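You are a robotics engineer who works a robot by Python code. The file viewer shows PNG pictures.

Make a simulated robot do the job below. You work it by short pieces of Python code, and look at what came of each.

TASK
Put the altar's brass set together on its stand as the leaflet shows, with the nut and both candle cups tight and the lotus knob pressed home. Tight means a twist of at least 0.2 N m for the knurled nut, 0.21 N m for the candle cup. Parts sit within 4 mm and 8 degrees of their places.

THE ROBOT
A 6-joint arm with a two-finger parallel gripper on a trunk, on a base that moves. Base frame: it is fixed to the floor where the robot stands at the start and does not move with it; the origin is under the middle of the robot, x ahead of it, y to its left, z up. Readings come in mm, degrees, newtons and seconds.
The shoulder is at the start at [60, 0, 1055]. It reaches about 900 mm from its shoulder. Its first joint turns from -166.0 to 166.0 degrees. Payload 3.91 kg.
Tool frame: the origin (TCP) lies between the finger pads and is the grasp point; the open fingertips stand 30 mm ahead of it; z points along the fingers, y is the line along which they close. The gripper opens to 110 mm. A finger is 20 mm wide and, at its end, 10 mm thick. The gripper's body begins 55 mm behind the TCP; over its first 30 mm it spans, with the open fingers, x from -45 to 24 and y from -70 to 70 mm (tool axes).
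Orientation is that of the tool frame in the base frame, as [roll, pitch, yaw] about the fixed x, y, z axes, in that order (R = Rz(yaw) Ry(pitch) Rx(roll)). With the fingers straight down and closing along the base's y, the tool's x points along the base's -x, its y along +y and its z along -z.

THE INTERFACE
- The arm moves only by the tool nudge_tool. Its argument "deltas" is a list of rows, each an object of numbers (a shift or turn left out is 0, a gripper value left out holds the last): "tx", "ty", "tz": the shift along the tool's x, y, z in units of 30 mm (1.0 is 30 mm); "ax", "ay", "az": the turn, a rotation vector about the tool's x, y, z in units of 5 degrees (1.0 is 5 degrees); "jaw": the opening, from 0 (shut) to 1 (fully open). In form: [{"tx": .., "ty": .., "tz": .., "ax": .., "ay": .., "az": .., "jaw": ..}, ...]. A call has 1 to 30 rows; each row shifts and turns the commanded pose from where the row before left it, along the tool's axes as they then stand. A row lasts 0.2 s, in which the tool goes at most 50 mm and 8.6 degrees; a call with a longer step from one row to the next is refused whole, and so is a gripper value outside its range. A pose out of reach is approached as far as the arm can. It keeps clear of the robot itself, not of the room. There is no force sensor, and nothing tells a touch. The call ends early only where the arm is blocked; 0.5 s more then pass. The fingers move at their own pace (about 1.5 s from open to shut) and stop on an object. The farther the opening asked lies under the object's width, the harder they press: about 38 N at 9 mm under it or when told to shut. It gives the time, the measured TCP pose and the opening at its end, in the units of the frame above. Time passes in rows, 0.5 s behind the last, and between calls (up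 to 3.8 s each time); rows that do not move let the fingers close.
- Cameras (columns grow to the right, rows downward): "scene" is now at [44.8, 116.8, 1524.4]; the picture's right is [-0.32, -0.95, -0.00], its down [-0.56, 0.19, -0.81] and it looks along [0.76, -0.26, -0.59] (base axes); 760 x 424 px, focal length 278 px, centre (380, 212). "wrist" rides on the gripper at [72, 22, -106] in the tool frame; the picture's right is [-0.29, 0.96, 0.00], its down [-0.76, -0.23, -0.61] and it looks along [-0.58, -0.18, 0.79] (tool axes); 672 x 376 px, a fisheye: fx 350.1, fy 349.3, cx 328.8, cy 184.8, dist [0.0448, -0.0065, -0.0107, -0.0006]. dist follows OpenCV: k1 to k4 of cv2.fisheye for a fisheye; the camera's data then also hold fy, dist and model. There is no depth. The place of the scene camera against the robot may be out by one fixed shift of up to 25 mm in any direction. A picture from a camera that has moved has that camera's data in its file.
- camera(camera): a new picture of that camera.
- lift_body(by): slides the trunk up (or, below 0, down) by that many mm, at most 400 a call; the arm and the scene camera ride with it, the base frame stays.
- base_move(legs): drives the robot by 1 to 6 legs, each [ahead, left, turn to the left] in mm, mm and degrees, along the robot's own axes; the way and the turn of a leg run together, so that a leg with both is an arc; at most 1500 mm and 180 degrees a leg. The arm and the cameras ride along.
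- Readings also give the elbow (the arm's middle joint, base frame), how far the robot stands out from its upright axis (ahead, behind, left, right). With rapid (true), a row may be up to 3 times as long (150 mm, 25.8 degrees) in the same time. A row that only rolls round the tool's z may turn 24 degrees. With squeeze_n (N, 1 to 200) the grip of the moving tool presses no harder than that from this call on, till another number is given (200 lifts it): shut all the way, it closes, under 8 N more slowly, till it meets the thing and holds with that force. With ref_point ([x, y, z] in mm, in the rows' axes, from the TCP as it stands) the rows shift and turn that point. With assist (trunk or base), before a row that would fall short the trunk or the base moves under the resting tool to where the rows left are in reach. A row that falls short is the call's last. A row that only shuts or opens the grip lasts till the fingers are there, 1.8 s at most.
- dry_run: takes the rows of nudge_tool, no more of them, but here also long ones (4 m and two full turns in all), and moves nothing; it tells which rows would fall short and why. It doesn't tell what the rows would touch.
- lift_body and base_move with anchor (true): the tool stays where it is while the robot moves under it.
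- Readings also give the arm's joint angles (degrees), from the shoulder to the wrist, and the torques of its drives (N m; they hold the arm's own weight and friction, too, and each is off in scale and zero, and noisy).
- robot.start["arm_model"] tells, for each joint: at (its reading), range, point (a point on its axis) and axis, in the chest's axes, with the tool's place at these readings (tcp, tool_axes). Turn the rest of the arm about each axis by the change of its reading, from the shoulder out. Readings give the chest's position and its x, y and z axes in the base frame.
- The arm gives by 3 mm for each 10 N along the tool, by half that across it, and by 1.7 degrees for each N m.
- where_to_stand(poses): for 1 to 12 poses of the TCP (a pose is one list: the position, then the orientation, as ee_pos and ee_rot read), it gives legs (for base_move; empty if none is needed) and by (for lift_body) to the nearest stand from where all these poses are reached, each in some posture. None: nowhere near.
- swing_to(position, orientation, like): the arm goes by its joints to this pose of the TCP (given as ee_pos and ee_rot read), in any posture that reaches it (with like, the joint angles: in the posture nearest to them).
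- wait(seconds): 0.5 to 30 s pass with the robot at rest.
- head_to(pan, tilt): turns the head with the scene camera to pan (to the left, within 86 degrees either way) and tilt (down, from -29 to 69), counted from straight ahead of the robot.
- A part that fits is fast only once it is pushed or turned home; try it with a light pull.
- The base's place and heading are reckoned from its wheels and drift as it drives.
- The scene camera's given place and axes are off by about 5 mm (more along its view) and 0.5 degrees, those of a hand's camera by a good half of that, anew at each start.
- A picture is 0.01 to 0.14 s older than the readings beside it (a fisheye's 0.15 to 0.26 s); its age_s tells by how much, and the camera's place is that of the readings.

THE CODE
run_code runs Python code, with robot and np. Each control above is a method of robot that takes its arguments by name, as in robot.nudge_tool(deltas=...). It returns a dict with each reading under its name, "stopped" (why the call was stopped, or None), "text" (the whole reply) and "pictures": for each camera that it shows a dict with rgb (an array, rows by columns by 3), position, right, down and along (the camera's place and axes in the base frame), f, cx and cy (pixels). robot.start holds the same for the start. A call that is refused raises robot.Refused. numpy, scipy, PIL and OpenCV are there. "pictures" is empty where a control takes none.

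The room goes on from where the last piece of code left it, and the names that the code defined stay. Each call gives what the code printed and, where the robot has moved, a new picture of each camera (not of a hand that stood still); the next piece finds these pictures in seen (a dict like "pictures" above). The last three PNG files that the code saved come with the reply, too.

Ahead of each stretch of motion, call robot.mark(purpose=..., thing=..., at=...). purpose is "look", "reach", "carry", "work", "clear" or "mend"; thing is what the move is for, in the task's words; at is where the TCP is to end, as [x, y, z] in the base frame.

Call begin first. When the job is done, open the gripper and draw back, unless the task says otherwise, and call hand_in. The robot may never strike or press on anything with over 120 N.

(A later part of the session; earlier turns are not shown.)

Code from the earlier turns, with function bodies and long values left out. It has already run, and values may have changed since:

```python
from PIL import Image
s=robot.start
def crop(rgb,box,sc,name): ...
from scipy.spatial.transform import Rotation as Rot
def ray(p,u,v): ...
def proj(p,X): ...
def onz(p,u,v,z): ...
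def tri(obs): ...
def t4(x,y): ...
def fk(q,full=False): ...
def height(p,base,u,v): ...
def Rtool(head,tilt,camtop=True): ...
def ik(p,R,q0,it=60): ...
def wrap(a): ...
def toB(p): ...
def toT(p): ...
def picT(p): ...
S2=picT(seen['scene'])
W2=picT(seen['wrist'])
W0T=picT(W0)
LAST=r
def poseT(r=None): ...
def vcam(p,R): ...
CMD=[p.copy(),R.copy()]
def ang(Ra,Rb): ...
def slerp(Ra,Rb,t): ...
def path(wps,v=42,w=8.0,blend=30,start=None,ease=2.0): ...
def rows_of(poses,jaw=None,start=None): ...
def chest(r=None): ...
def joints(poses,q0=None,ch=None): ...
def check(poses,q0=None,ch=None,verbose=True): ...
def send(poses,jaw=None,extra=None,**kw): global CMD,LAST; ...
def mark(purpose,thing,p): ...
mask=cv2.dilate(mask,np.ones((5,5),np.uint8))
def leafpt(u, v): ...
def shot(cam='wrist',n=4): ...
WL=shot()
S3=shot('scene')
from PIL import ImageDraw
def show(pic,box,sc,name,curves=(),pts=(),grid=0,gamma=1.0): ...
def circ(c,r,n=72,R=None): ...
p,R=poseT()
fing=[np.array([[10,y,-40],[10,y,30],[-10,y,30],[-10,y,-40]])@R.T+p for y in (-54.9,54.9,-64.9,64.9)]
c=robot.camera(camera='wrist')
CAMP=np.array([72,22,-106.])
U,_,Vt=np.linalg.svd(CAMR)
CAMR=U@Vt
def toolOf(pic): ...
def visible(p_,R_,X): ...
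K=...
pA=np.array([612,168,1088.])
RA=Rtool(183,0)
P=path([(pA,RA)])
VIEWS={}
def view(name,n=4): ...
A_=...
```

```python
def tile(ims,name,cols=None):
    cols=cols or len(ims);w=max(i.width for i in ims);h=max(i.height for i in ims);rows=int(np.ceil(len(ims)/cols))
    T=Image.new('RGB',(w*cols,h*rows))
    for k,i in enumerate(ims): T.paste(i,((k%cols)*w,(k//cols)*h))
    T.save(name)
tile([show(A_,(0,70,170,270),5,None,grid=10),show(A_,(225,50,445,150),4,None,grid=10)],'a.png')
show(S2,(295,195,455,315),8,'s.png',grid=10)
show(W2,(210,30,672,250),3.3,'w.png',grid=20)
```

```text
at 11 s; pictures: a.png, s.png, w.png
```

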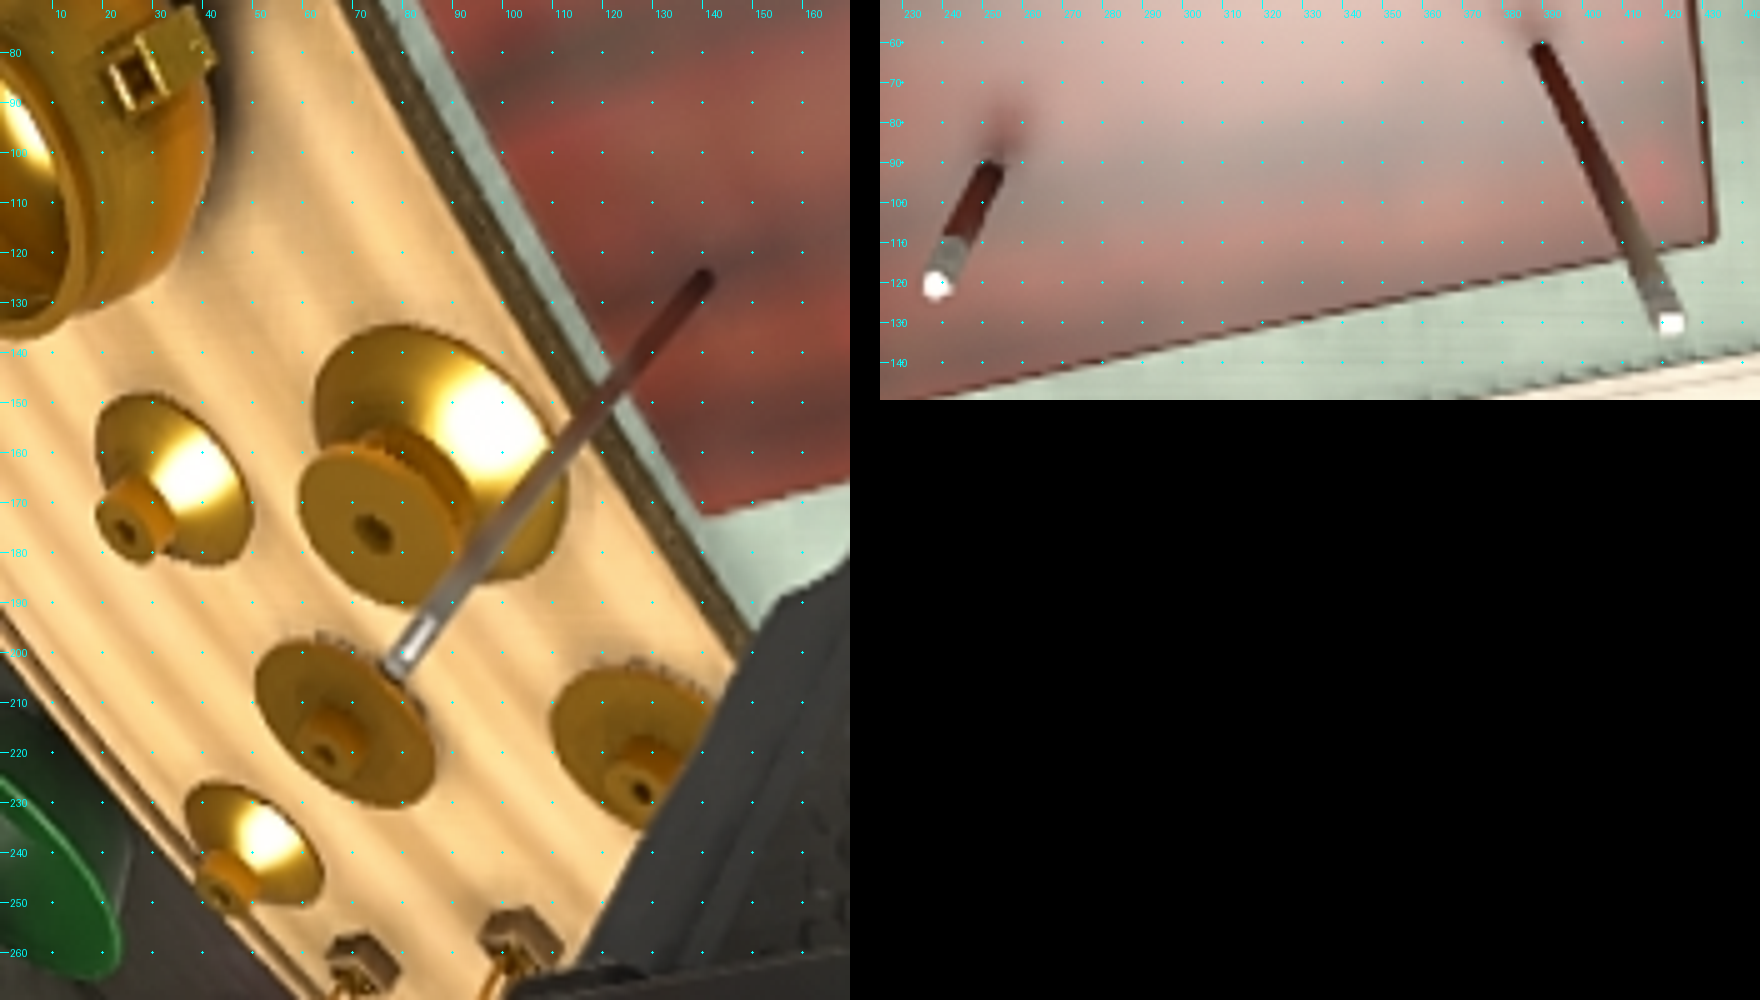

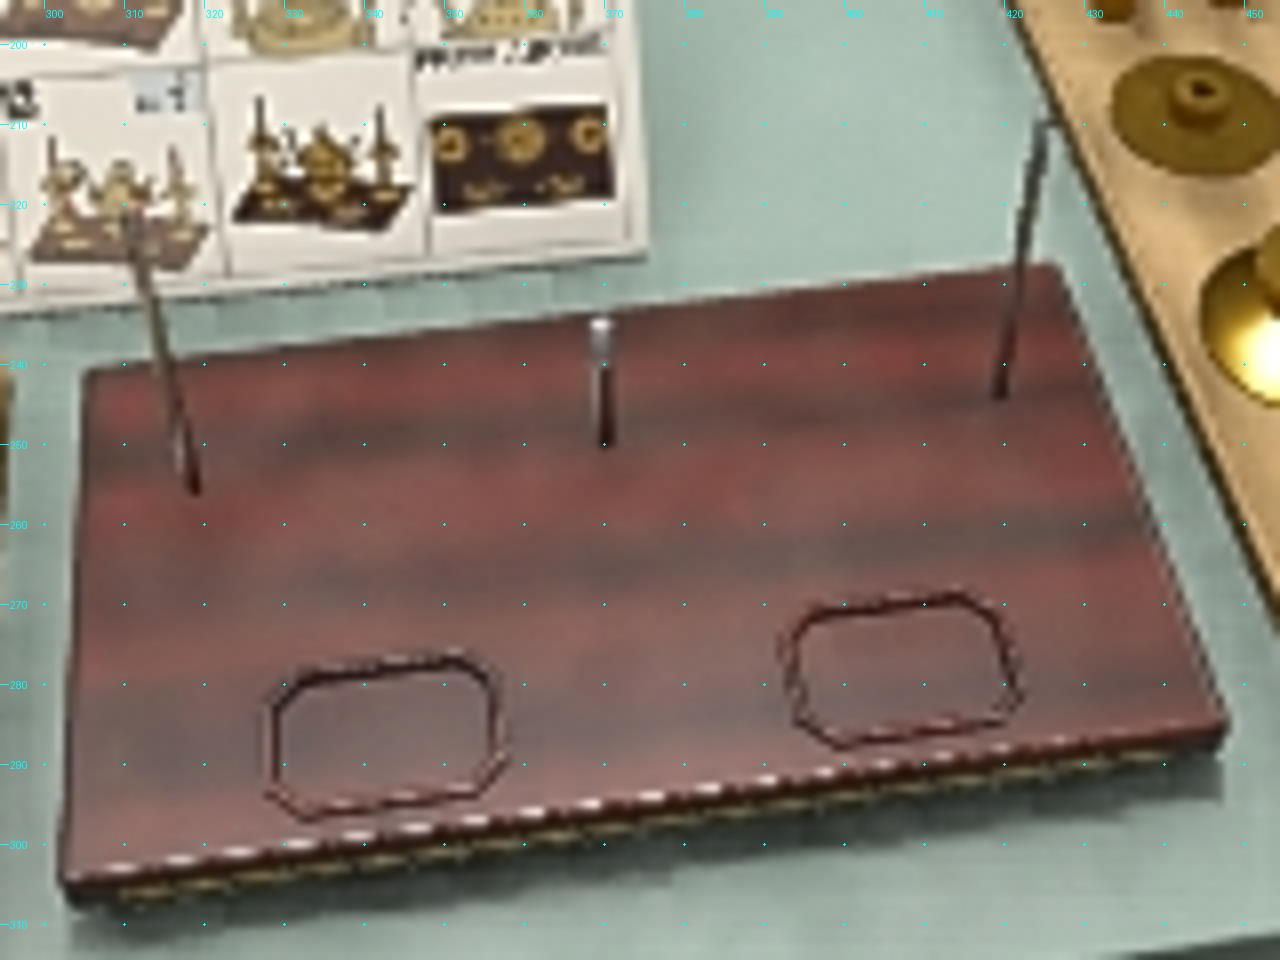

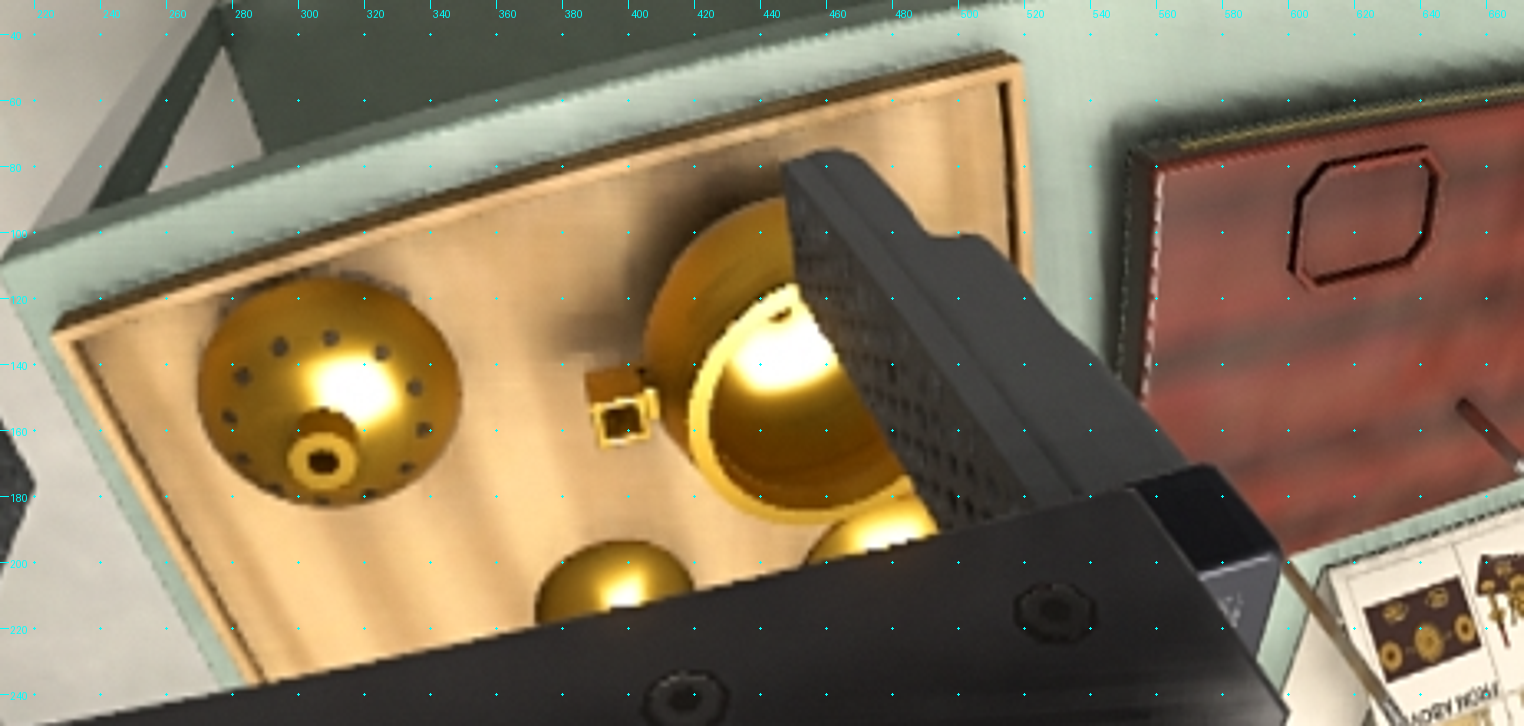

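```python
from scipy.optimize import least_squares
def px(box,sc,X,Y): return (box[0]+X/sc-.5,box[1]+Y/sc-.5)
W2['read']=(toT([266.4,-460.1,1076.3]),toolOf(W2)[1]);VIEWS['W2']=W2;VIEWS['S2']=S2
OBS=[]
def ob(v,box,sc,**k):
    for n,(X,Y) in k.items(): OBS.append((v,n,)+px(box,sc,X,Y))
ob('A',(0,70),5,foot2=(124,532),bfoot=(373,533),dish2=(324,753),dish1=(642,792),foot1=(223,899),rodR_b=(703,281),rodR_t=(395,670),standBR=(703,517),sockL=(134,74))
ob('A',(225-880/4,50),4,rodC_b=(992,173),rodC_t=(936,285),rodL_b=(1540,52),rodL_t=(1671,323),standBL=(1716,242))
ob('A',(0,0),2.3,standFR=(152,67),leafBR=(604,393),leafBL=(1311,274),trayFL=(93,24))
ob('S2',(295,195),8,rodL_b=(195,490),rodL_t=(131,221),rodC_b=(606,444),rodC_t=(601,324),rodR_b=(1000,396),rodR_t=(1044,122),standBL=(84,371),standBR=(1057,263),standFR=(1227,716),leafBR=(646,256))
ob('S2',(410,140),6,foot2=(545,547),bfoot=(310,527),dish2=(450,423),dish1=(213,398),foot1=(595,337),lid=(855,719),sockL=(374,752),sockR=(654,719),trayFL=(349,973),trayFR=(1055,846),stem1=(165,231),stem2=(257,221))
ob('W2',(210,30),3.3,lid=(323,461),sockR=(621,421),standFR=(1157,171),rodR_b=(1464,404),trayFL=(1019,61),trayFR=(54,331),leafBR=(1331,567))
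CAL={'dp':np.zeros(3),'dr':np.zeros(3)}
def basepose(w):
    if w.get('model')!='fisheye': return None
    a=toolOf(w);b=w['read'];return (a[0]+b[0])/2,slerp(a[1],b[1],.5)
def wcam(w,p_,R_,dp,dr):
    q={k:w[k] for k in ('f','fy','cx','cy','dist','model','rgb')}
    M=R_@CAMR@Rot.from_rotvec(np.radians(dr)).as_matrix();q.update(position=p_+R_@(CAMP+dp),right=M[:,0],down=M[:,1],along=M[:,2]);return q
def scam(w,dp,dr):
    q=dict(w);M=np.stack([w['right'],w['down'],w['along']],1)@Rot.from_rotvec(np.radians(dr)).as_matrix()
    q.update(position=w['position']+dp,right=M[:,0],down=M[:,1],along=M[:,2]);return q
FOBS=[((10,-1,30),(203,144.7)),((-10,-1,30),(219.8,176.5)),((10,1,30),(446.3,78.8)),((-10,1,30),(451,119))]
LM={};CAM={}
def bundle(verbose=True):
    vs=sorted({o[0] for o in OBS});ls=sorted({o[1] for o in OBS})
    bp={v:basepose(VIEWS[v]) for v in vs}
    def cams(x):
        C={}
        for i,v in enumerate(vs):
            d=x[8+6*i:14+6*i]
            if bp[v] is None: C[v]=scam(VIEWS[v],d[:3],d[3:])
            else: C[v]=wcam(VIEWS[v],bp[v][0]+d[:3],Rot.from_rotvec(np.radians(d[3:])).as_matrix()@bp[v][1],x[:3],x[3:6])
        return C
    n0=8+6*len(vs);x0=np.zeros(n0+3*len(ls));C=cams(x0)
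    for j,l in enumerate(ls):
        o=[(C[v],u,w) for v,n,u,w in OBS if n==l]
        x0[n0+3*j:n0+3*j+3]=LM[l] if l in LM else (tri(o)[0] if len(o)>1 else onz(*o[0],880))
    xi=x0.copy()
    byv={v:[(ls.index(n),u,w) for vv,n,u,w in OBS if vv==v] for v in vs}
    def res(x,det=False):
        C=cams(x);X=x[n0:].reshape(-1,3);r=[];D=[]
        for v in vs:
            idx=[a[0] for a in byv[v]];e=proj(C[v],X[idx])-np.array([a[1:] for a in byv[v]]);r.append(e.ravel()/.6);D+=[(v,ls[i],ee) for i,ee in zip(idx,e)]
        if det: return D
        r+=[x[:3]/2.5,x[3:6]/.3,x[6:8]/1.5]
        c=wcam(W2,np.zeros(3),np.eye(3),x[:3],x[3:6])
        r.append((proj(c,[(a[0],a[1]*(54.9+x[6]),a[2]+x[7]) for a,_ in FOBS])-np.array([b for _,b in FOBS])).ravel()/1.0)
        for i,v in enumerate(vs):
            d=x[8+6*i:14+6*i];r+=[d[:3]/(15 if bp[v] is None else .5),d[3:]/(.5 if bp[v] is None else .08)]
        g=lambda n:X[ls.index(n)]
        for n in ('rodL','rodC','rodR'): r.append((g(n+'_b')-g(n+'_t'))[:2]/.3)
        zs=np.array([g(n)[2] for n in ls if n.startswith('stand') or n.endswith('_b')]);r.append((zs-zs.mean())/.5)
        for a,b in (('foot1','foot2'),('dish1','dish2'),('stem1','stem2'),('rodL_t','rodR_t'),('sockL','sockR')): r.append([(g(a)[2]-g(b)[2])/.3])
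        r.append(((g('rodL_b')+g('rodR_b'))/2-g('rodC_b'))[:2]/.3)
        r.append((x[n0:]-xi[n0:])/300)
        return np.concatenate(r)
    so=least_squares(res,x0,loss='soft_l1',f_scale=2);x=so.x
    cov=np.linalg.inv(so.jac.T@so.jac);sd=np.sqrt(np.diag(cov))
    CAL['dp']=x[:3];CAL['dr']=x[3:6];CAM.update(cams(x))
    for j,l in enumerate(ls): LM[l]=x[n0+3*j:n0+3*j+3]
    if verbose:
        print('cal',x[:8].round(2).tolist(),'sd',sd[:8].round(2).tolist())
        for i,v in enumerate(vs): print(v,x[8+6*i:14+6*i].round(2).tolist())
        for j,l in enumerate(ls): print(l,LM[l],sd[n0+3*j:n0+3*j+3])
        print([(v,n,e.round(1).tolist()) for v,n,e in res(x,True) if np.abs(e).max()>.9])
bundle()
```

```text
cal [-1.2, 0.96, -0.79, -0.04, 0.32, -0.08, 1.8, 0.13] sd [1.07, 0.68, 1.91, 0.19, 0.18, 0.11, 0.81, 1.39]
A [-0.06, 0.04, -0.14, 0.0, 0.01, 0.05]
S2 [5.31, 0.3, -14.76, -0.51, 0.43, 0.17]
W2 [0.05, -0.04, 0.16, 0.01, -0.01, -0.06]
bfoot [ 685.8 -207.8  868.7] [2.3 3.3 3.6]
dish1 [ 807.9 -201.4  846.8] [3.1 3.1 3.7]
dish2 [ 767.4 -326.   846.8] [2.9 3.9 3.7]
foot1 [ 814.2 -432.4  857.5] [3.2 4.4 3.5]
foot2 [ 663.2 -328.   857.6] [2.2 3.4 3.5]
leafBL [743.2 419.8 882.1] [140.2 158.6 212.6]
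leafBR [768.9  42.5 828.2] [1.9 1.5 2.9]
lid [ 533.2 -409.1  872.4] [3.2 1.7 4.9]
rodC_b [653.7  76.1 855.8] [1.4 1.  2.4]
rodC_t [653.7  76.1 921.4] [1.4 1.  2.6]
rodL_b [655.  220.7 855.8] [1.5 0.9 2.4]
rodL_t [655.  220.7 998.4] [1.5 0.8 2.2]
rodR_b [652.3 -68.4 856.1] [1.5 1.5 2.4]
rodR_t [652.4 -68.4 998.4] [1.5 1.5 2.2]
sockL [ 544.  -181.   880.9] [1.6 2.  2.7]
sockR [ 541.1 -312.3  880.9] [2.  1.1 2.7]
standBL [717.9 260.9 855.7] [1.8 1.3 2.4]
standBR [ 715.  -108.8  855.7] [1.9 1.9 2.4]
standFR [ 511.7 -108.5  855.1] [1.5 1.5 2.3]
stem1 [ 937.8 -211.1  865.9] [154.5  67.6 125.4]
stem2 [ 938.7 -270.6  865.9] [154.6  79.4 125.4]
trayFL [ 470.9 -151.6  834.2] [1.5 1.3 2.3]
trayFR [ 478.4 -493.4  830.2] [3.7 3.9 7.8]
[('A', 'rodR_b', [0.8, -1.1]), ('A', 'standFR', [-0.8, 1.1]), ('S2', 'trayFL', [0.2, -1.1]), ('W2', 'standFR', [1.1, -0.2]), ('W2', 'rodR_b', [-74.3, 20.0])]
at 11 s; pictures: none, as the robot has not moved
```

```python
OBS=[(v,'rodC_b' if (v,n)==('W2','rodR_b') else n,u,w) for v,n,u,w in OBS if n not in('leafBL',)]
for k in ('stem1','stem2'): LM[k]=np.array([885,-192 if k=='stem1' else -245,915.])
bundle()
def lathe(c,prof): return [circ([c[0],c[1],z],r) for r,z in prof]
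f=LM['foot2'];b=LM['bfoot']
cur=lathe(f,[(11,f[2]),(11,f[2]-13),(31,f[2]-29)])+lathe(b,[(25,b[2]),(40,b[2]-40)])
tile([show(CAM['A'],(10,125,120,200),8,None,cur),show(CAM['S2'],(440,215,515,255),12,None,cur)],'a.png')
```

```text
cal [-1.28, 1.52, -0.71, -0.08, 0.16, -0.23, 1.81, 0.12] sd [1.06, 0.62, 1.91, 0.19, 0.15, 0.1, 0.81, 1.38]
A [-0.0, 0.01, -0.01, 0.01, 0.01, 0.03]
S2 [1.94, -1.28, -14.64, -0.34, 0.37, 0.11]
W2 [-0.0, -0.01, 0.03, -0.01, -0.0, -0.03]
bfoot [ 686.4 -209.9  869. ] [2.2 3.2 3.6]
dish1 [ 808.5 -202.9  847.7] [3.  3.1 3.6]
dish2 [ 768.2 -328.2  847.7] [2.8 3.9 3.6]
foot1 [ 815.  -434.7  858.8] [3.1 4.3 3.4]
foot2 [ 663.4 -329.8  858.8] [2.1 3.4 3.4]
leafBR [769.3  41.4 827.2] [1.9 1.3 2.7]
lid [ 531.2 -408.8  875.6] [3.1 1.7 4.8]
rodC_b [654.8  74.5 854.8] [1.4 1.  2.3]
rodC_t [654.8  74.5 919.4] [1.4 1.  2.5]
rodL_b [655.6 220.6 854.7] [1.4 0.8 2.3]
rodL_t [655.6 220.6 997.1] [1.4 0.8 2.2]
rodR_b [654.2 -71.9 854.9] [1.5 1.4 2.3]
rodR_t [654.2 -71.9 997.1] [1.4 1.4 2.2]
sockL [ 543.9 -182.4  881.8] [1.6 1.9 2.7]
sockR [ 540.1 -312.9  881.8] [1.9 1.  2.7]
standBL [718.4 260.4 854.7] [1.7 1.2 2.3]
standBR [ 716.2 -111.3  854.7] [1.8 1.8 2.3]
standFR [ 511.2 -110.2  854.4] [1.4 1.2 2.2]
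stem1 [ 883.1 -188.5  911.9] [154.9  67.4 124.9]
stem2 [ 884.1 -243.8  911.9] [155.1  79.2 124.9]
trayFL [ 470.4 -153.2  834.6] [1.5 1.2 2.3]
trayFR [ 476.8 -492.4  834.2] [3.5 3.9 7.6]
[('S2', 'trayFL', [0.1, -1.1])]
at 11 s; pictures: a.png
```

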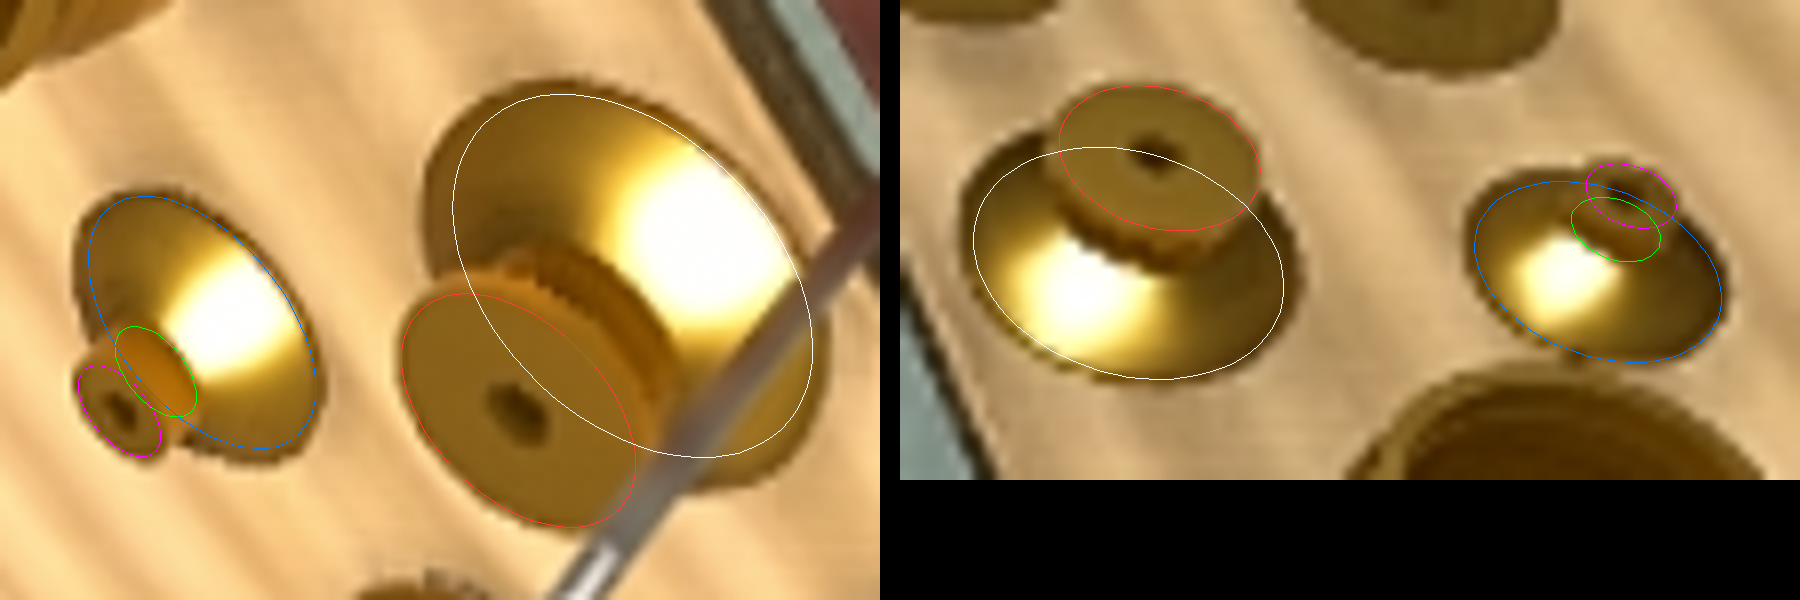

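```python
ZT=828.;ZS=854.8
def cylpts(c,prof,step=5):
    P=[]
    for (r0,z0),(r1,z1) in zip(prof,prof[1:]):
        n=max(1,int(np.hypot(r1-r0,z1-z0)/step))
        for t in np.linspace(0,1,n+1):
            r=r0+(r1-r0)*t;P.append(circ([c[0],c[1],z0+(z1-z0)*t],r,max(4,int(2*np.pi*r/step))))
    return np.vstack(P)
def boxpts(c,half,yaw=0,step=5):
    g=[np.linspace(-h,h,max(2,int(2*h/step)+1)) for h in half];P=np.array(np.meshgrid(*g)).reshape(3,-1).T
    P=P[(np.abs(np.abs(P)-half)<1e-6).any(1)];return P@Rot.from_euler('z',yaw,degrees=True).as_matrix().T+c
PROF={'foot':[(34,0),(34,2),(12,18),(12,30),(0,30)],'bfoot':[(45,0),(45,3),(22,22),(27,40),(0,40)],'dish':[(10,0),(37,8),(37,10),(10,8),(10,20),(0,20)],
'stem':[(9,0),(15,30),(8,62),(11,75),(0,75)],'bowl':[(30,0),(55,25),(55,45),(47,65),(41,65)],'lid':[(48,0),(46,15),(12,32),(12,47),(0,47)]}
def part(kind,c,z): return cylpts(c,[(r,z+h) for r,h in PROF[kind]])
OB={}
for n in ('rodL','rodC','rodR'): OB[n]=cylpts(LM[n+'_b'],[(4,ZS),(4,LM[n+'_t'][2])],3)
for n in ('foot1','foot2','bfoot','dish1','dish2','lid','stem1','stem2'): OB[n]=part(n.rstrip('12'),LM[n],ZT)
bc=(LM['sockL']+LM['sockR'])/2
OB['bowl']=np.vstack([part('bowl',bc,ZT)]+[boxpts(LM[k]-[0,0,11],np.array([10,10,11.])) for k in ('sockL','sockR')])
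OB['stand']=boxpts(np.array([614,75,ZS-5]),np.array([103,186,5.]),0,8)
for n,(u,v) in (('crane1',(470.3,191)),('crane2',(495.5,188))):
    c=onz(CAM['S2'],u,v,ZT+8);print(n,c);OB[n]=np.vstack([boxpts(c+[0,0,35],np.array([12,12,40.])),boxpts(c+[0,0,80],np.array([16,50,22.])),boxpts(c+[0,-42,125],np.array([9,22,35.]))])
OB['leaf']=np.array([leafpt(u,v) for u in np.linspace(0,1,40) for v in np.linspace(0,1,30)])-[5,0,10]
def gboxes(w):
    h=w/2;B=[('body',(-10.5,0,-70),(34.5,70,15)),('neck',(0,0,-150),(48,48,65)),('wrist',(0,0,-215),(62,62,55)),('cam',(72,22,-115),(28,32,27))]
    for sg in (-1,1): B+=[('tip',(0,sg*(h+5),17),(10,5,13)),('fing',(0,sg*(h+9),-25.5),(11,9,29.5))]
    return B
def clear(poses,w,skip=(),held=None,top=4):
    res={}
    for k,(p_,R_) in enumerate(poses):
        B=gboxes(w[k] if hasattr(w,'__len__') else w)
        for n,P_ in OB.items():
            if n in skip: continue
            L=(P_-p_)@R_
            if np.abs(L).max(1).min()>330: continue
            for bn,c,h in B:
                d=np.abs(L-c)-h;dd=(np.linalg.norm(np.maximum(d,0),axis=1)+np.minimum(d.max(1),0)).min()
                if dd<res.get(n,(1e9,))[0]: res[n]=(round(float(dd),1),bn,k)
        for bn,c,h in B:
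            dd=(p_+R_@np.array(c,float))[2]-np.abs(R_[2])@np.array(h,float)-ZT
            if dd<res.get('tray',(1e9,))[0]: res['tray']=(round(float(dd),1),bn,k)
    o=sorted(res.items(),key=lambda a:a[1][0])[:top];print('clear',o);return o[0][1][0]
CORN=np.array([-10,0,30.])
def at(pt,R_,loc=CORN): return np.array(pt,float)-R_@np.array(loc,float)
f=LM['foot2']
for h in (50,60,70,80):
    Rg=Rtool(h,40);g=at(f-[0,0,10.5],Rg);print(h);clear([(g,Rg)],48,skip=('foot2',));check([(g,Rg)],q0=[30,40,0,80,45,70,50])
Rg=Rtool(70,40);pB=at(f+[0,0,85],Rg)
P=path([((625,-130,1085),slerp(CMD[1],Rg,.65)),(pB,Rg)],blend=90);check(P);clear(P,110)
```

```text
crane1 [ 883.  -327.1  836. ]
crane2 [ 885.1 -426.8  836. ]
50
clear [('tray', (20.3, 'tip', 0)), ('bowl', (26.5, 'body', 0)), ('dish2', (40.3, 'tip', 0)), ('lid', (48.0, 'neck', 0))]
rows 1 ik True margin [117.  53.  99.  55. 121.  45. 109.] maxstep [17. 25.  0. 23.  2.  0. 13.] end [47. 65.  0. 57. 43. 70. 63.]
60
clear [('tray', (20.3, 'tip', 0)), ('dish2', (38.6, 'tip', 0)), ('bowl', (41.4, 'body', 0)), ('lid', (42.0, 'body', 0))]
rows 1 ik True margin [118.  50.  99.  48. 125.  36. 112.] maxstep [16. 28.  0. 30.  6.  9. 10.] end [46. 68.  0. 50. 39. 79. 60.]
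70
clear [('tray', (20.3, 'tip', 0)), ('dish2', (37.5, 'tip', 0)), ('lid', (37.9, 'body', 0)), ('bowl', (52.3, 'fing', 0))]
rows 1 ik True margin [119.  46.  99.  40. 129.  28. 116.] maxstep [15. 32.  0. 38. 10. 17.  6.] end [45. 72.  0. 42. 35. 87. 56.]
80
clear [('tray', (20.3, 'tip', 0)), ('dish2', (36.2, 'tip', 0)), ('lid', (41.9, 'body', 0)), ('bowl', (54.4, 'tip', 0))]
rows 1 ik True margin [120.  42.  99.  31. 132.  19. 121.] maxstep [14. 36.  0. 47. 13. 26.  1.] end [44. 76.  0. 33. 32. 96. 51.]
rows 18 ik True margin [119.  54.  99.  38. 128.  20. 111.] maxstep [5. 5. 0. 6. 3. 1. 4.] end [45. 64.  0. 40. 36. 95. 61.]
clear [('bowl', (63.3, 'tip', 16)), ('rodR', (65.3, 'tip', 9)), ('rodL', (68.7, 'tip', 0)), ('foot2', (96.0, 'tip', 17))]
at 11 s; pictures: none, as the robot has not moved
```

```python
Rg=Rtool(55,40);pB=at(f+[0,0,80],Rg)
P=path([((625,-130,1085),slerp(CMD[1],Rg,.65)),(pB,Rg)],blend=90)
if check(P) and clear(P,110)>25:
    mark("reach","candlestick foot",pB);r=send(P,jaw={6:56})
    B_=view('B')
    def cal(w,pose=None):
        p_,R_=pose or basepose(w);return wcam(w,p_,R_,CAL['dp'],CAL['dr'])
    show(cal(B_),(0,0,672,290),2.6,'a.png',grid=50,pts=[LM[k] for k in LM])
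```

```text
rows 19 ik True margin [117.  60.  99.  50. 125.  32. 104.] maxstep [5. 5. 0. 5. 3. 1. 5.] end [47. 58.  0. 52. 39. 82. 68.]
clear [('bowl', (57.5, 'tip', 18)), ('rodR', (68.4, 'tip', 10)), ('rodL', (68.7, 'tip', 0)), ('foot2', (91.6, 'tip', 18))]
t 15.9 at [ 656.5 -340.5  967.3] err [-0.2 -1.2 -1. ] rot [-0.  -0.2  0.1] w 55.6 q [46. 58.  0. 53. 40. 81. 67.] tq [0.31, -27.61, -0.16, -8.83, 0.68, 0.13, -0.05]
B pic-cmd [-0.8 -0.7 -0.3] [-0.09, -0.26, 0.03]
at 16 s; pictures: scene, wrist, a.png
```

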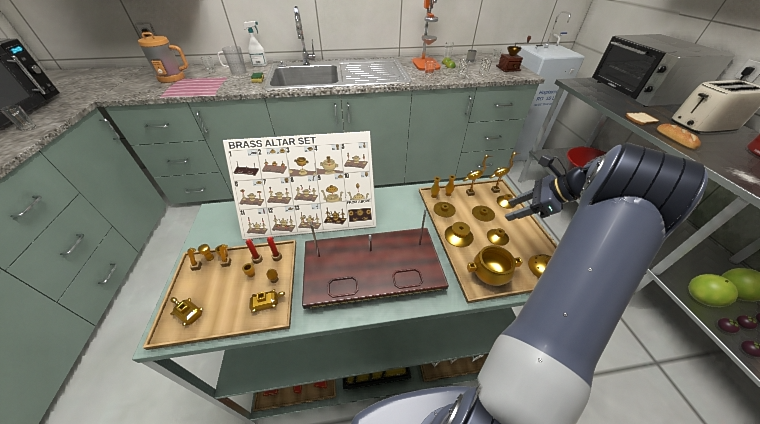

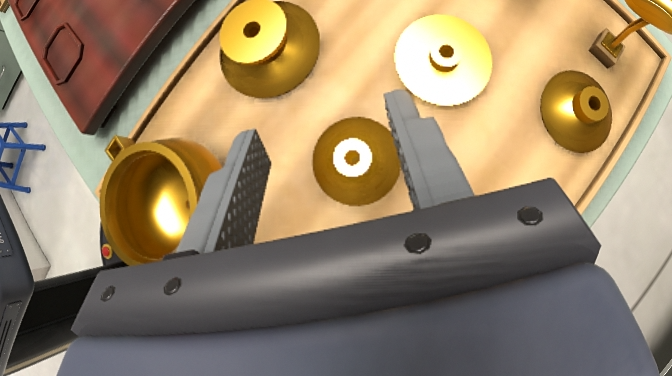

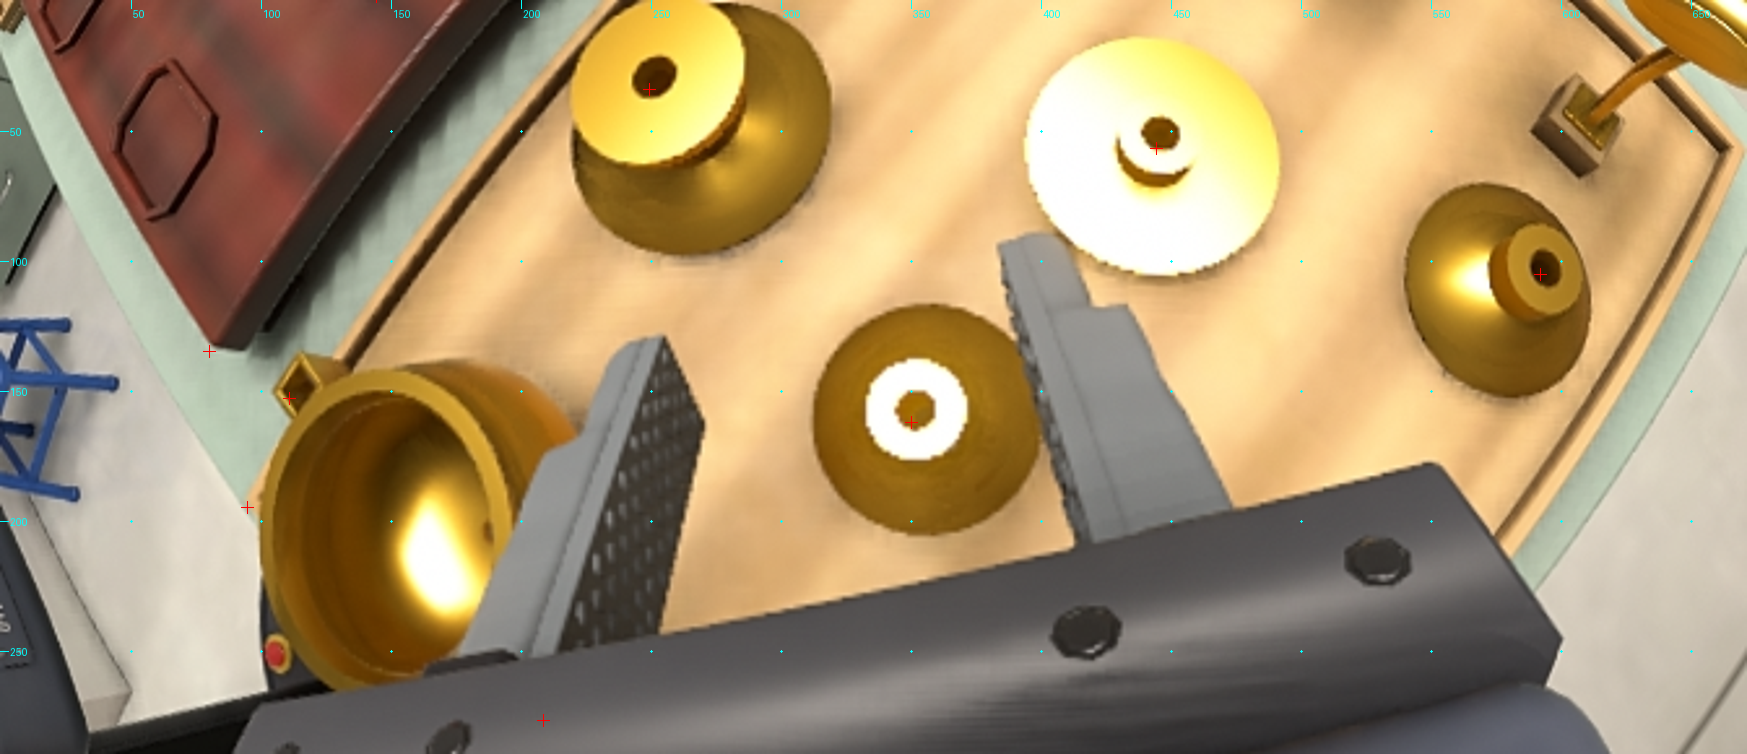

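```python
from scipy.ndimage import map_coordinates,gaussian_filter1d
def rays(p,uv): return np.array([ray(p,u,v)[1] for u,v in uv])
def edgefit(cam,c,r,win=2.5,arc=None,n=90,iters=3,usemask=None,fixr=False,sign=0):
    """horizontal circle at height c[2]: centre and radius from image edges"""
    c=np.array(c,float);img=cam['rgb'].astype(float);t=np.linspace(0,2*np.pi,n,endpoint=False) if arc is None else np.radians(np.concatenate([np.linspace(a,b,max(6,int(n*(b-a)/360))) for a,b in arc]))
    for it in range(iters):
        w=win if it==0 else max(win*.6**it,1.0);ds=np.linspace(-w,w,41);E=[];st=[]
        for a in t:
            u=np.array([np.cos(a),np.sin(a),0]);X=c+np.outer(r+ds,u);uv=proj(cam,X)
            if uv.min()<1 or uv[:,0].max()>img.shape[1]-2 or uv[:,1].max()>img.shape[0]-2: continue
            if usemask is not None and usemask[uv[:,1].astype(int),uv[:,0].astype(int)].any(): continue
            pr=np.stack([map_coordinates(img[...,k],[uv[:,1],uv[:,0]],order=1) for k in range(3)],1)
            G=np.gradient(gaussian_filter1d(pr,max(1,.25/(ds[1]-ds[0])),axis=0,mode='nearest'),axis=0)
            g=np.linalg.norm(G,axis=1)
            if sign: g=g*(np.sign(G.sum(1))==sign)
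            k=int(np.argmax(g))
            if k in (0,40): continue
            lo=k;hi=k
            while lo>0 and g[lo-1]>.6*g[k]: lo-=1
            while hi<40 and g[hi+1]>.6*g[k]: hi+=1
            ww=g[lo:hi+1]-.6*g[k];d=(ds[lo:hi+1]*ww).sum()/ww.sum()
            E.append(c+(r+d)*u);st.append(g[k])
        E=np.array(E);r0=r
        so=least_squares(lambda x:np.hypot(E[:,0]-x[0],E[:,1]-x[1])-(r0 if fixr else x[2]),[c[0],c[1],r],loss='cauchy',f_scale=.25)
        c[:2]=so.x[:2];r=r0 if fixr else so.x[2]
    return c,round(float(r),2),round(float(np.median(np.abs(so.fun))),2),len(E)
cB=cal(B_)
for n,uv,r_ in (('foot2',(351.7,157.3),5.1),('foot1',(593.6,102.8),5.1),('dish2',(445.8,50.5),5.1),('bfoot',(251.2,29.3),6)):
    c,rr,e,k=edgefit(cB,onz(cB,*uv,LM[n][2]),r_,1.5);print(n,c,rr,e,k);OBS.append(('B',n)+tuple(proj(cB,c)[0]))
ob('B',(0,0),2.6,sockL=(296,387),standFR=(214,346))
bundle();cB=CAM['B']
for n,r_,z in (('foot2',12.8,None),('foot2',33,ZT+2),('foot1',12.8,None),('foot1',33,ZT+2),('bfoot',27,None),('bfoot',44,ZT+2),('dish2',37,ZT+10),('dish2',11,None)):
    c=LM[n].copy()
    if z: c[2]=z
    print(n,edgefit(cB,c,r_))
```

```text
foot2 [ 666.7 -328.6  858.8] 5.13 0.13 90
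foot1 [ 817.9 -435.2  858.8] 5.39 0.08 90
dish2 [ 772.8 -326.5  847.7] 5.35 0.11 90
bfoot [ 690.1 -208.4  869. ] 6.88 0.1 90
cal [-1.96, 1.27, 0.25, -0.26, 0.17, -0.27, 1.0, -1.12] sd [0.96, 0.53, 1.68, 0.15, 0.11, 0.1, 0.65, 1.2]
A [0.16, 0.15, -0.12, 0.04, 0.01, 0.05]
B [-0.29, -0.03, 0.13, 0.01, 0.02, 0.02]
S2 [2.18, -2.34, -16.29, -0.21, 0.29, 0.08]
W2 [0.12, -0.12, 0.0, -0.03, -0.02, -0.04]
bfoot [ 688.7 -209.6  868.9] [0.7 0.9 1.8]
dish1 [ 810.  -202.1  848.4] [1.7 1.7 2.2]
dish2 [ 770.6 -327.1  848.5] [1.1 0.9 2.2]
foot1 [ 816.5 -434.9  858.8] [1.4 1.2 2.1]
foot2 [ 665.7 -329.2  858.8] [0.7 0.8 2.1]
leafBR [771.6  41.2 826.6] [1.4 1.1 2.2]
lid [ 534.1 -410.   873.7] [2.7 1.6 4.4]
rodC_b [656.9  74.2 853.8] [0.9 0.8 1.8]
rodC_t [656.8  74.2 918.2] [0.9 0.8 2.1]
rodL_b [657.4 220.5 853.6] [1.  0.8 1.8]
rodL_t [657.4 220.5 995.9] [1.1 0.8 1.8]
rodR_b [656.4 -72.5 853.8] [0.9 1.1 1.8]
rodR_t [656.4 -72.5 995.9] [0.9 1.1 1.8]
sockL [ 546.7 -182.6  880.6] [0.8 0.9 1.7]
sockR [ 542.5 -313.6  880.6] [1.2 0.8 1.8]
standBL [720.6 260.4 853.6] [1.4 1.1 1.8]
standBR [ 718.8 -111.9  853.6] [1.2 1.4 1.8]
standFR [ 513.1 -111.   853.2] [0.8 0.8 1.7]
stem1 [ 884.  -187.9  912.7] [155.3  67.1 124.5]
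stem2 [ 885.1 -243.2  912.7] [155.5  79.  124.5]
trayFL [ 472.5 -153.7  833.3] [0.9 0.9 2. ]
trayFR [ 480.  -494.5  831.2] [3.  3.6 6.9]
[('S2', 'standFR', [0.0, 0.9]), ('S2', 'trayFL', [0.1, -1.0]), ('W2', 'rodC_b', [-1.0, -0.2])]
foot2 (array([ 665.7, -329. ,  858.8]), 13.35, 0.12, 90)
foot2 (array([ 665.6, -328.7,  830. ]), 34.16, 0.14, 90)
foot1 (array([ 816.2, -434.8,  858.8]), 12.96, 0.11, 90)
foot1 (array([ 817.6, -435.5,  830. ]), 34.4, 0.18, 90)
bfoot (array([ 688.8, -209.7,  868.9]), 27.02, 0.12, 75)
bfoot (array([ 689. , -208.1,  830. ]), 45.39, 0.23, 85)
dish2 (array([ 769.5, -327.3,  838. ]), 37.8, 0.11, 90)
dish2 (array([ 770.4, -327. ,  848.5]), 12.04, 0.08, 90)
at 16 s; pictures: none, as the robot has not moved
```

```python
f1=LM['foot1'];f=LM['foot2']
im1=show(cB,(535,65,620,160),9,None,lathe(f1,[(13,f1[2]),(13,f1[2]-10),(13,f1[2]-13),(34,f1[2]-27)]))
def sync(w):
    """take the fused reading at this picture as the present pose"""
    global CMD
    v=[k for k in VIEWS if VIEWS[k] is w][0]
    if v in CAM:
        c=CAM[v];M=np.stack([c['right'],c['down'],c['along']],1);R_=M@(CAMR@Rot.from_rotvec(np.radians(CAL['dr'])).as_matrix()).T
        U,_,Vt=np.linalg.svd(R_);R_=U@Vt;CMD=[c['position']-R_@(CAMP+CAL['dp']),R_]
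    else: CMD=list(basepose(w))
sync(B_)
g=at(f-[0,0,9.5],Rg)
P=path([(g,Rg)],v=30)
if check(P) and clear(P,56,skip=('foot2',))>12:
    mark("reach","candlestick foot",g);r=send(P,jaw=46)
    C_=view('C');cC=cal(C_)
    c,rr,e,k=edgefit(cC,f,13.3,3);print(c,rr,e,k,edgefit(cC,c,5.2,1.5))
    tile([im1,show(cC,(230,60,450,250),4.5,None,[circ(c,rr)])],'a.png')
```

```text
rows 5 ik True margin [117.  52.  99.  51. 123.  34. 105.] maxstep [0. 3. 0. 0. 0. 2. 2.] end [46. 66.  0. 54. 41. 74. 62.]
clear [('tray', (21.3, 'tip', 4)), ('bowl', (35.0, 'body', 4)), ('dish2', (35.8, 'tip', 4)), ('lid', (48.4, 'body', 4))]
t 17.4 at [ 659.  -337.6  880.2] err [-0.   1.1  1.5] rot [-0.  -0.2  0.1] w 45.5 q [46. 66.  0. 54. 41. 74. 61.] tq [0.45, -28.17, 0.06, -7.92, 0.55, 0.17, -0.05]
C pic-cmd [-0.2  0.7  1.5] [-0.08, -0.18, 0.19]
[ 665.2 -332.4  858.8] 12.56 0.33 90 (array([ 664.7, -331.7,  858.8]), 6.15, 0.2, 90)
at 17 s; pictures: scene, wrist, a.png
```

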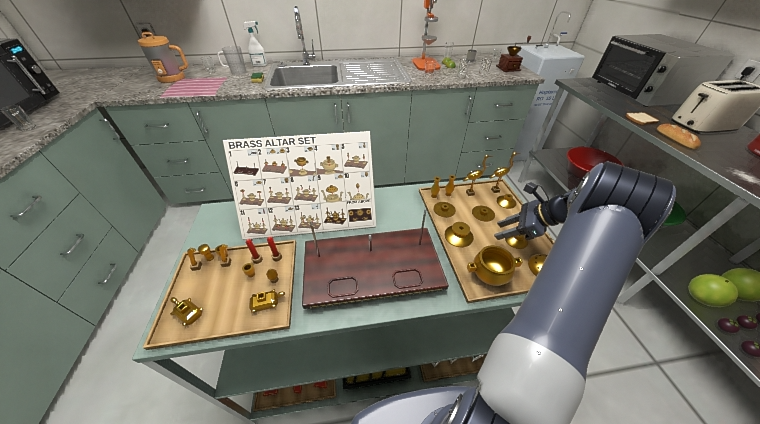

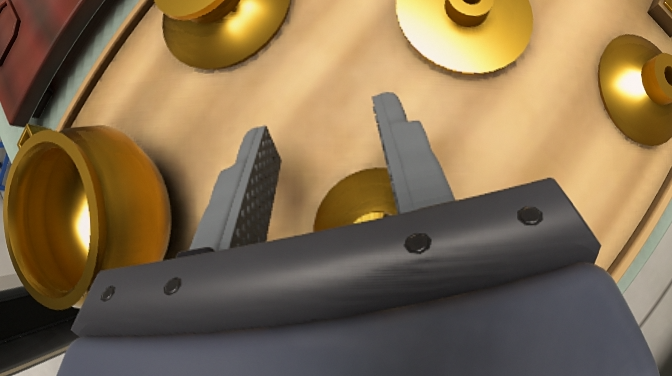

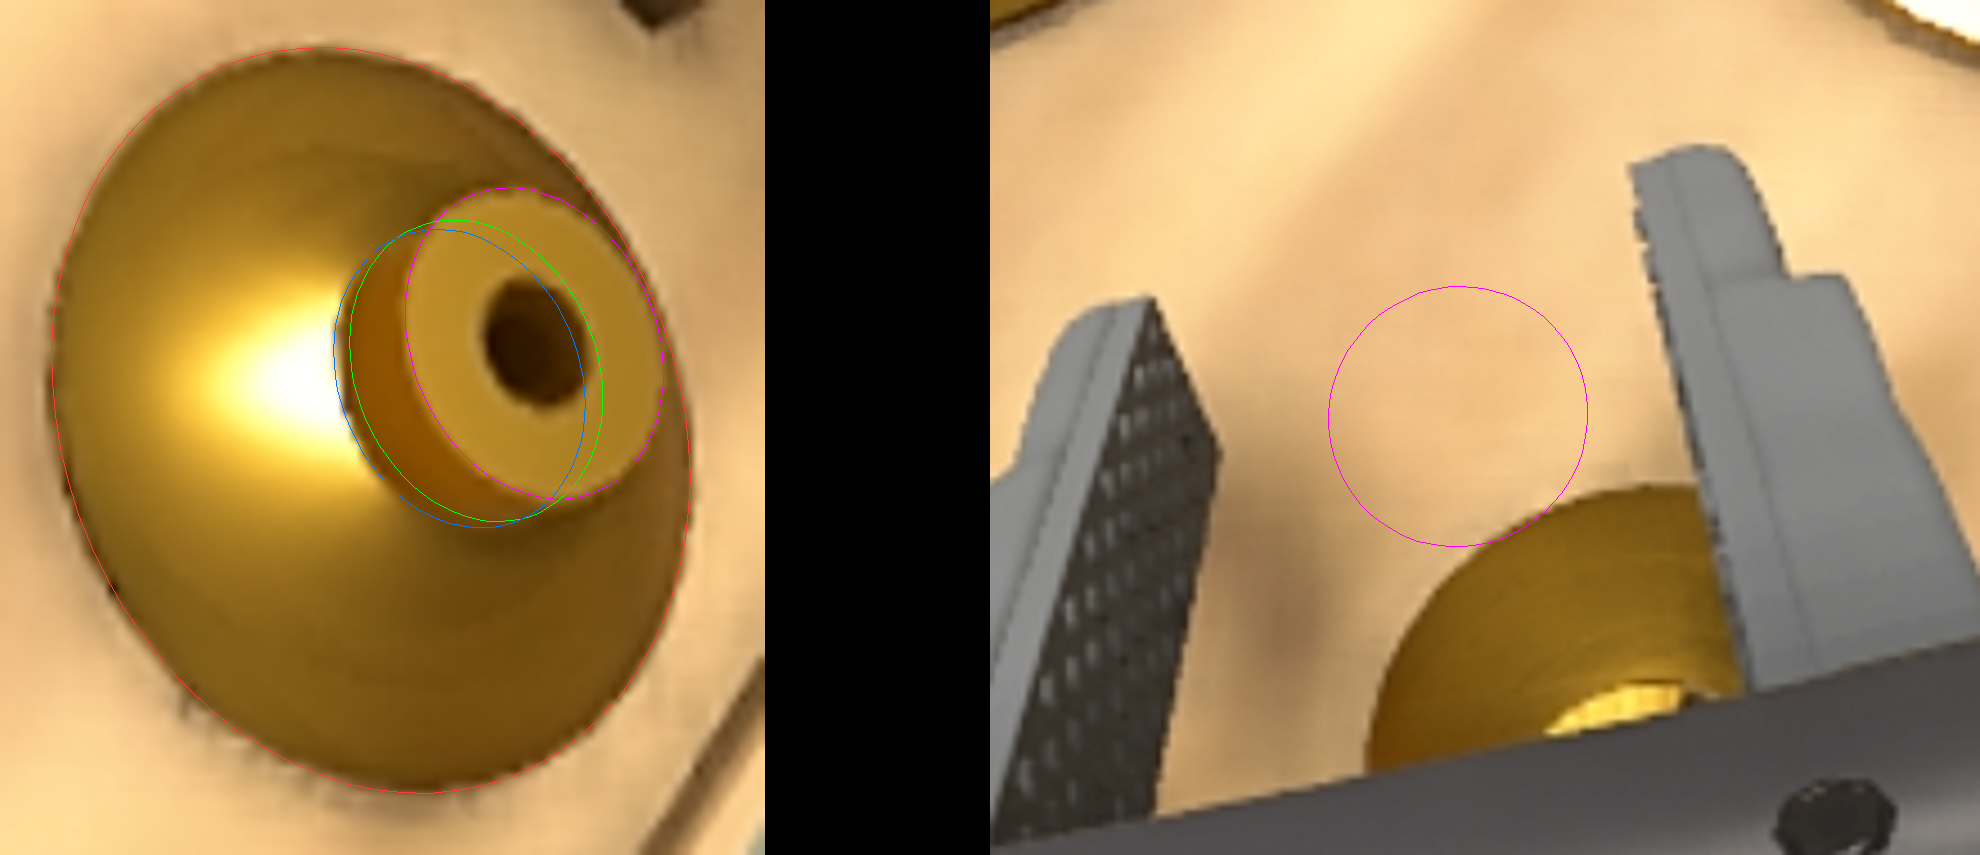

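```python
print(r['text'])
S4=scam(shot('scene'),CAM['S2']['position']-S2['position'],[-0.21,0.29,0.08])
p_,R_=basepose(C_)
fing=[np.array([[10,y,-40],[10,y,30],[-10,y,30],[-10,y,-40]])@R_.T+p_ for y in (-22.75,22.75)]
cur=fing+lathe(LM['foot1'],[(13,858.8),(34.3,832)])+lathe(LM['dish2'],[(12,848.5),(37.8,838)])+lathe(LM['bfoot'],[(45.4,832)])
show(cC,(0,0,672,290),2.6,'a.png',cur)
show(S4,(465,175,575,285),9,'s.png',fing+lathe(f,[(13,858.8),(34.3,832)]))
X=np.array([onz(cC,u,v,832) for u,v in [(313.5,228),(317,208),(330,187),(348,173),(366,168),(384,167.5)]]);print(X)
so=least_squares(lambda x:np.hypot(X[:,0]-x[0],X[:,1]-x[1])-x[2],[650,-360,34]);print(so.x,so.fun)
```

```text
time_s: 17.4
ee_pos: [511.3, -535.5, 880.2]
ee_rot: [179.8, -40.1, 36.0]
width: 45.5
joint angles: [46.2, 65.8, 0.0, 54.3, 40.9, 74.2, 61.4]
joint torques: [0.45, -28.17, 0.06, -7.92, 0.55, 0.17, -0.05]
elbow: [290.6, -358.0, 1233.1]
joints allow a turn about the tool's z of: [110.0, -230.0]
trunk travel left (down, up): [-495.0, 95.0]
robot x, y, heading: [105.5, -48.5, -19.8]
stands out: [590.0, 296.0, 296.0, 492.0]
chest position: [104.6, -48.3, 1054.9]
chest axes: [[0.941, -0.3385, -0.0009], [0.3385, 0.941, 0.0006], [0.0006, -0.0009, 1.0]]
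head pan, tilt: [-8.1, 44.0]
[[ 628.8 -345.5  832. ]
 [ 637.7 -340.   832. ]
 [ 650.1 -337.7  832. ]
 [ 661.5 -339.8  832. ]
 [ 669.4 -344.8  832. ]
 [ 675.6 -351.4  832. ]]
[ 649.6 -368.9   31.3] [-0.   0.  -0.1  0.2 -0.1  0. ]
at 17 s; pictures: a.png, s.png
```

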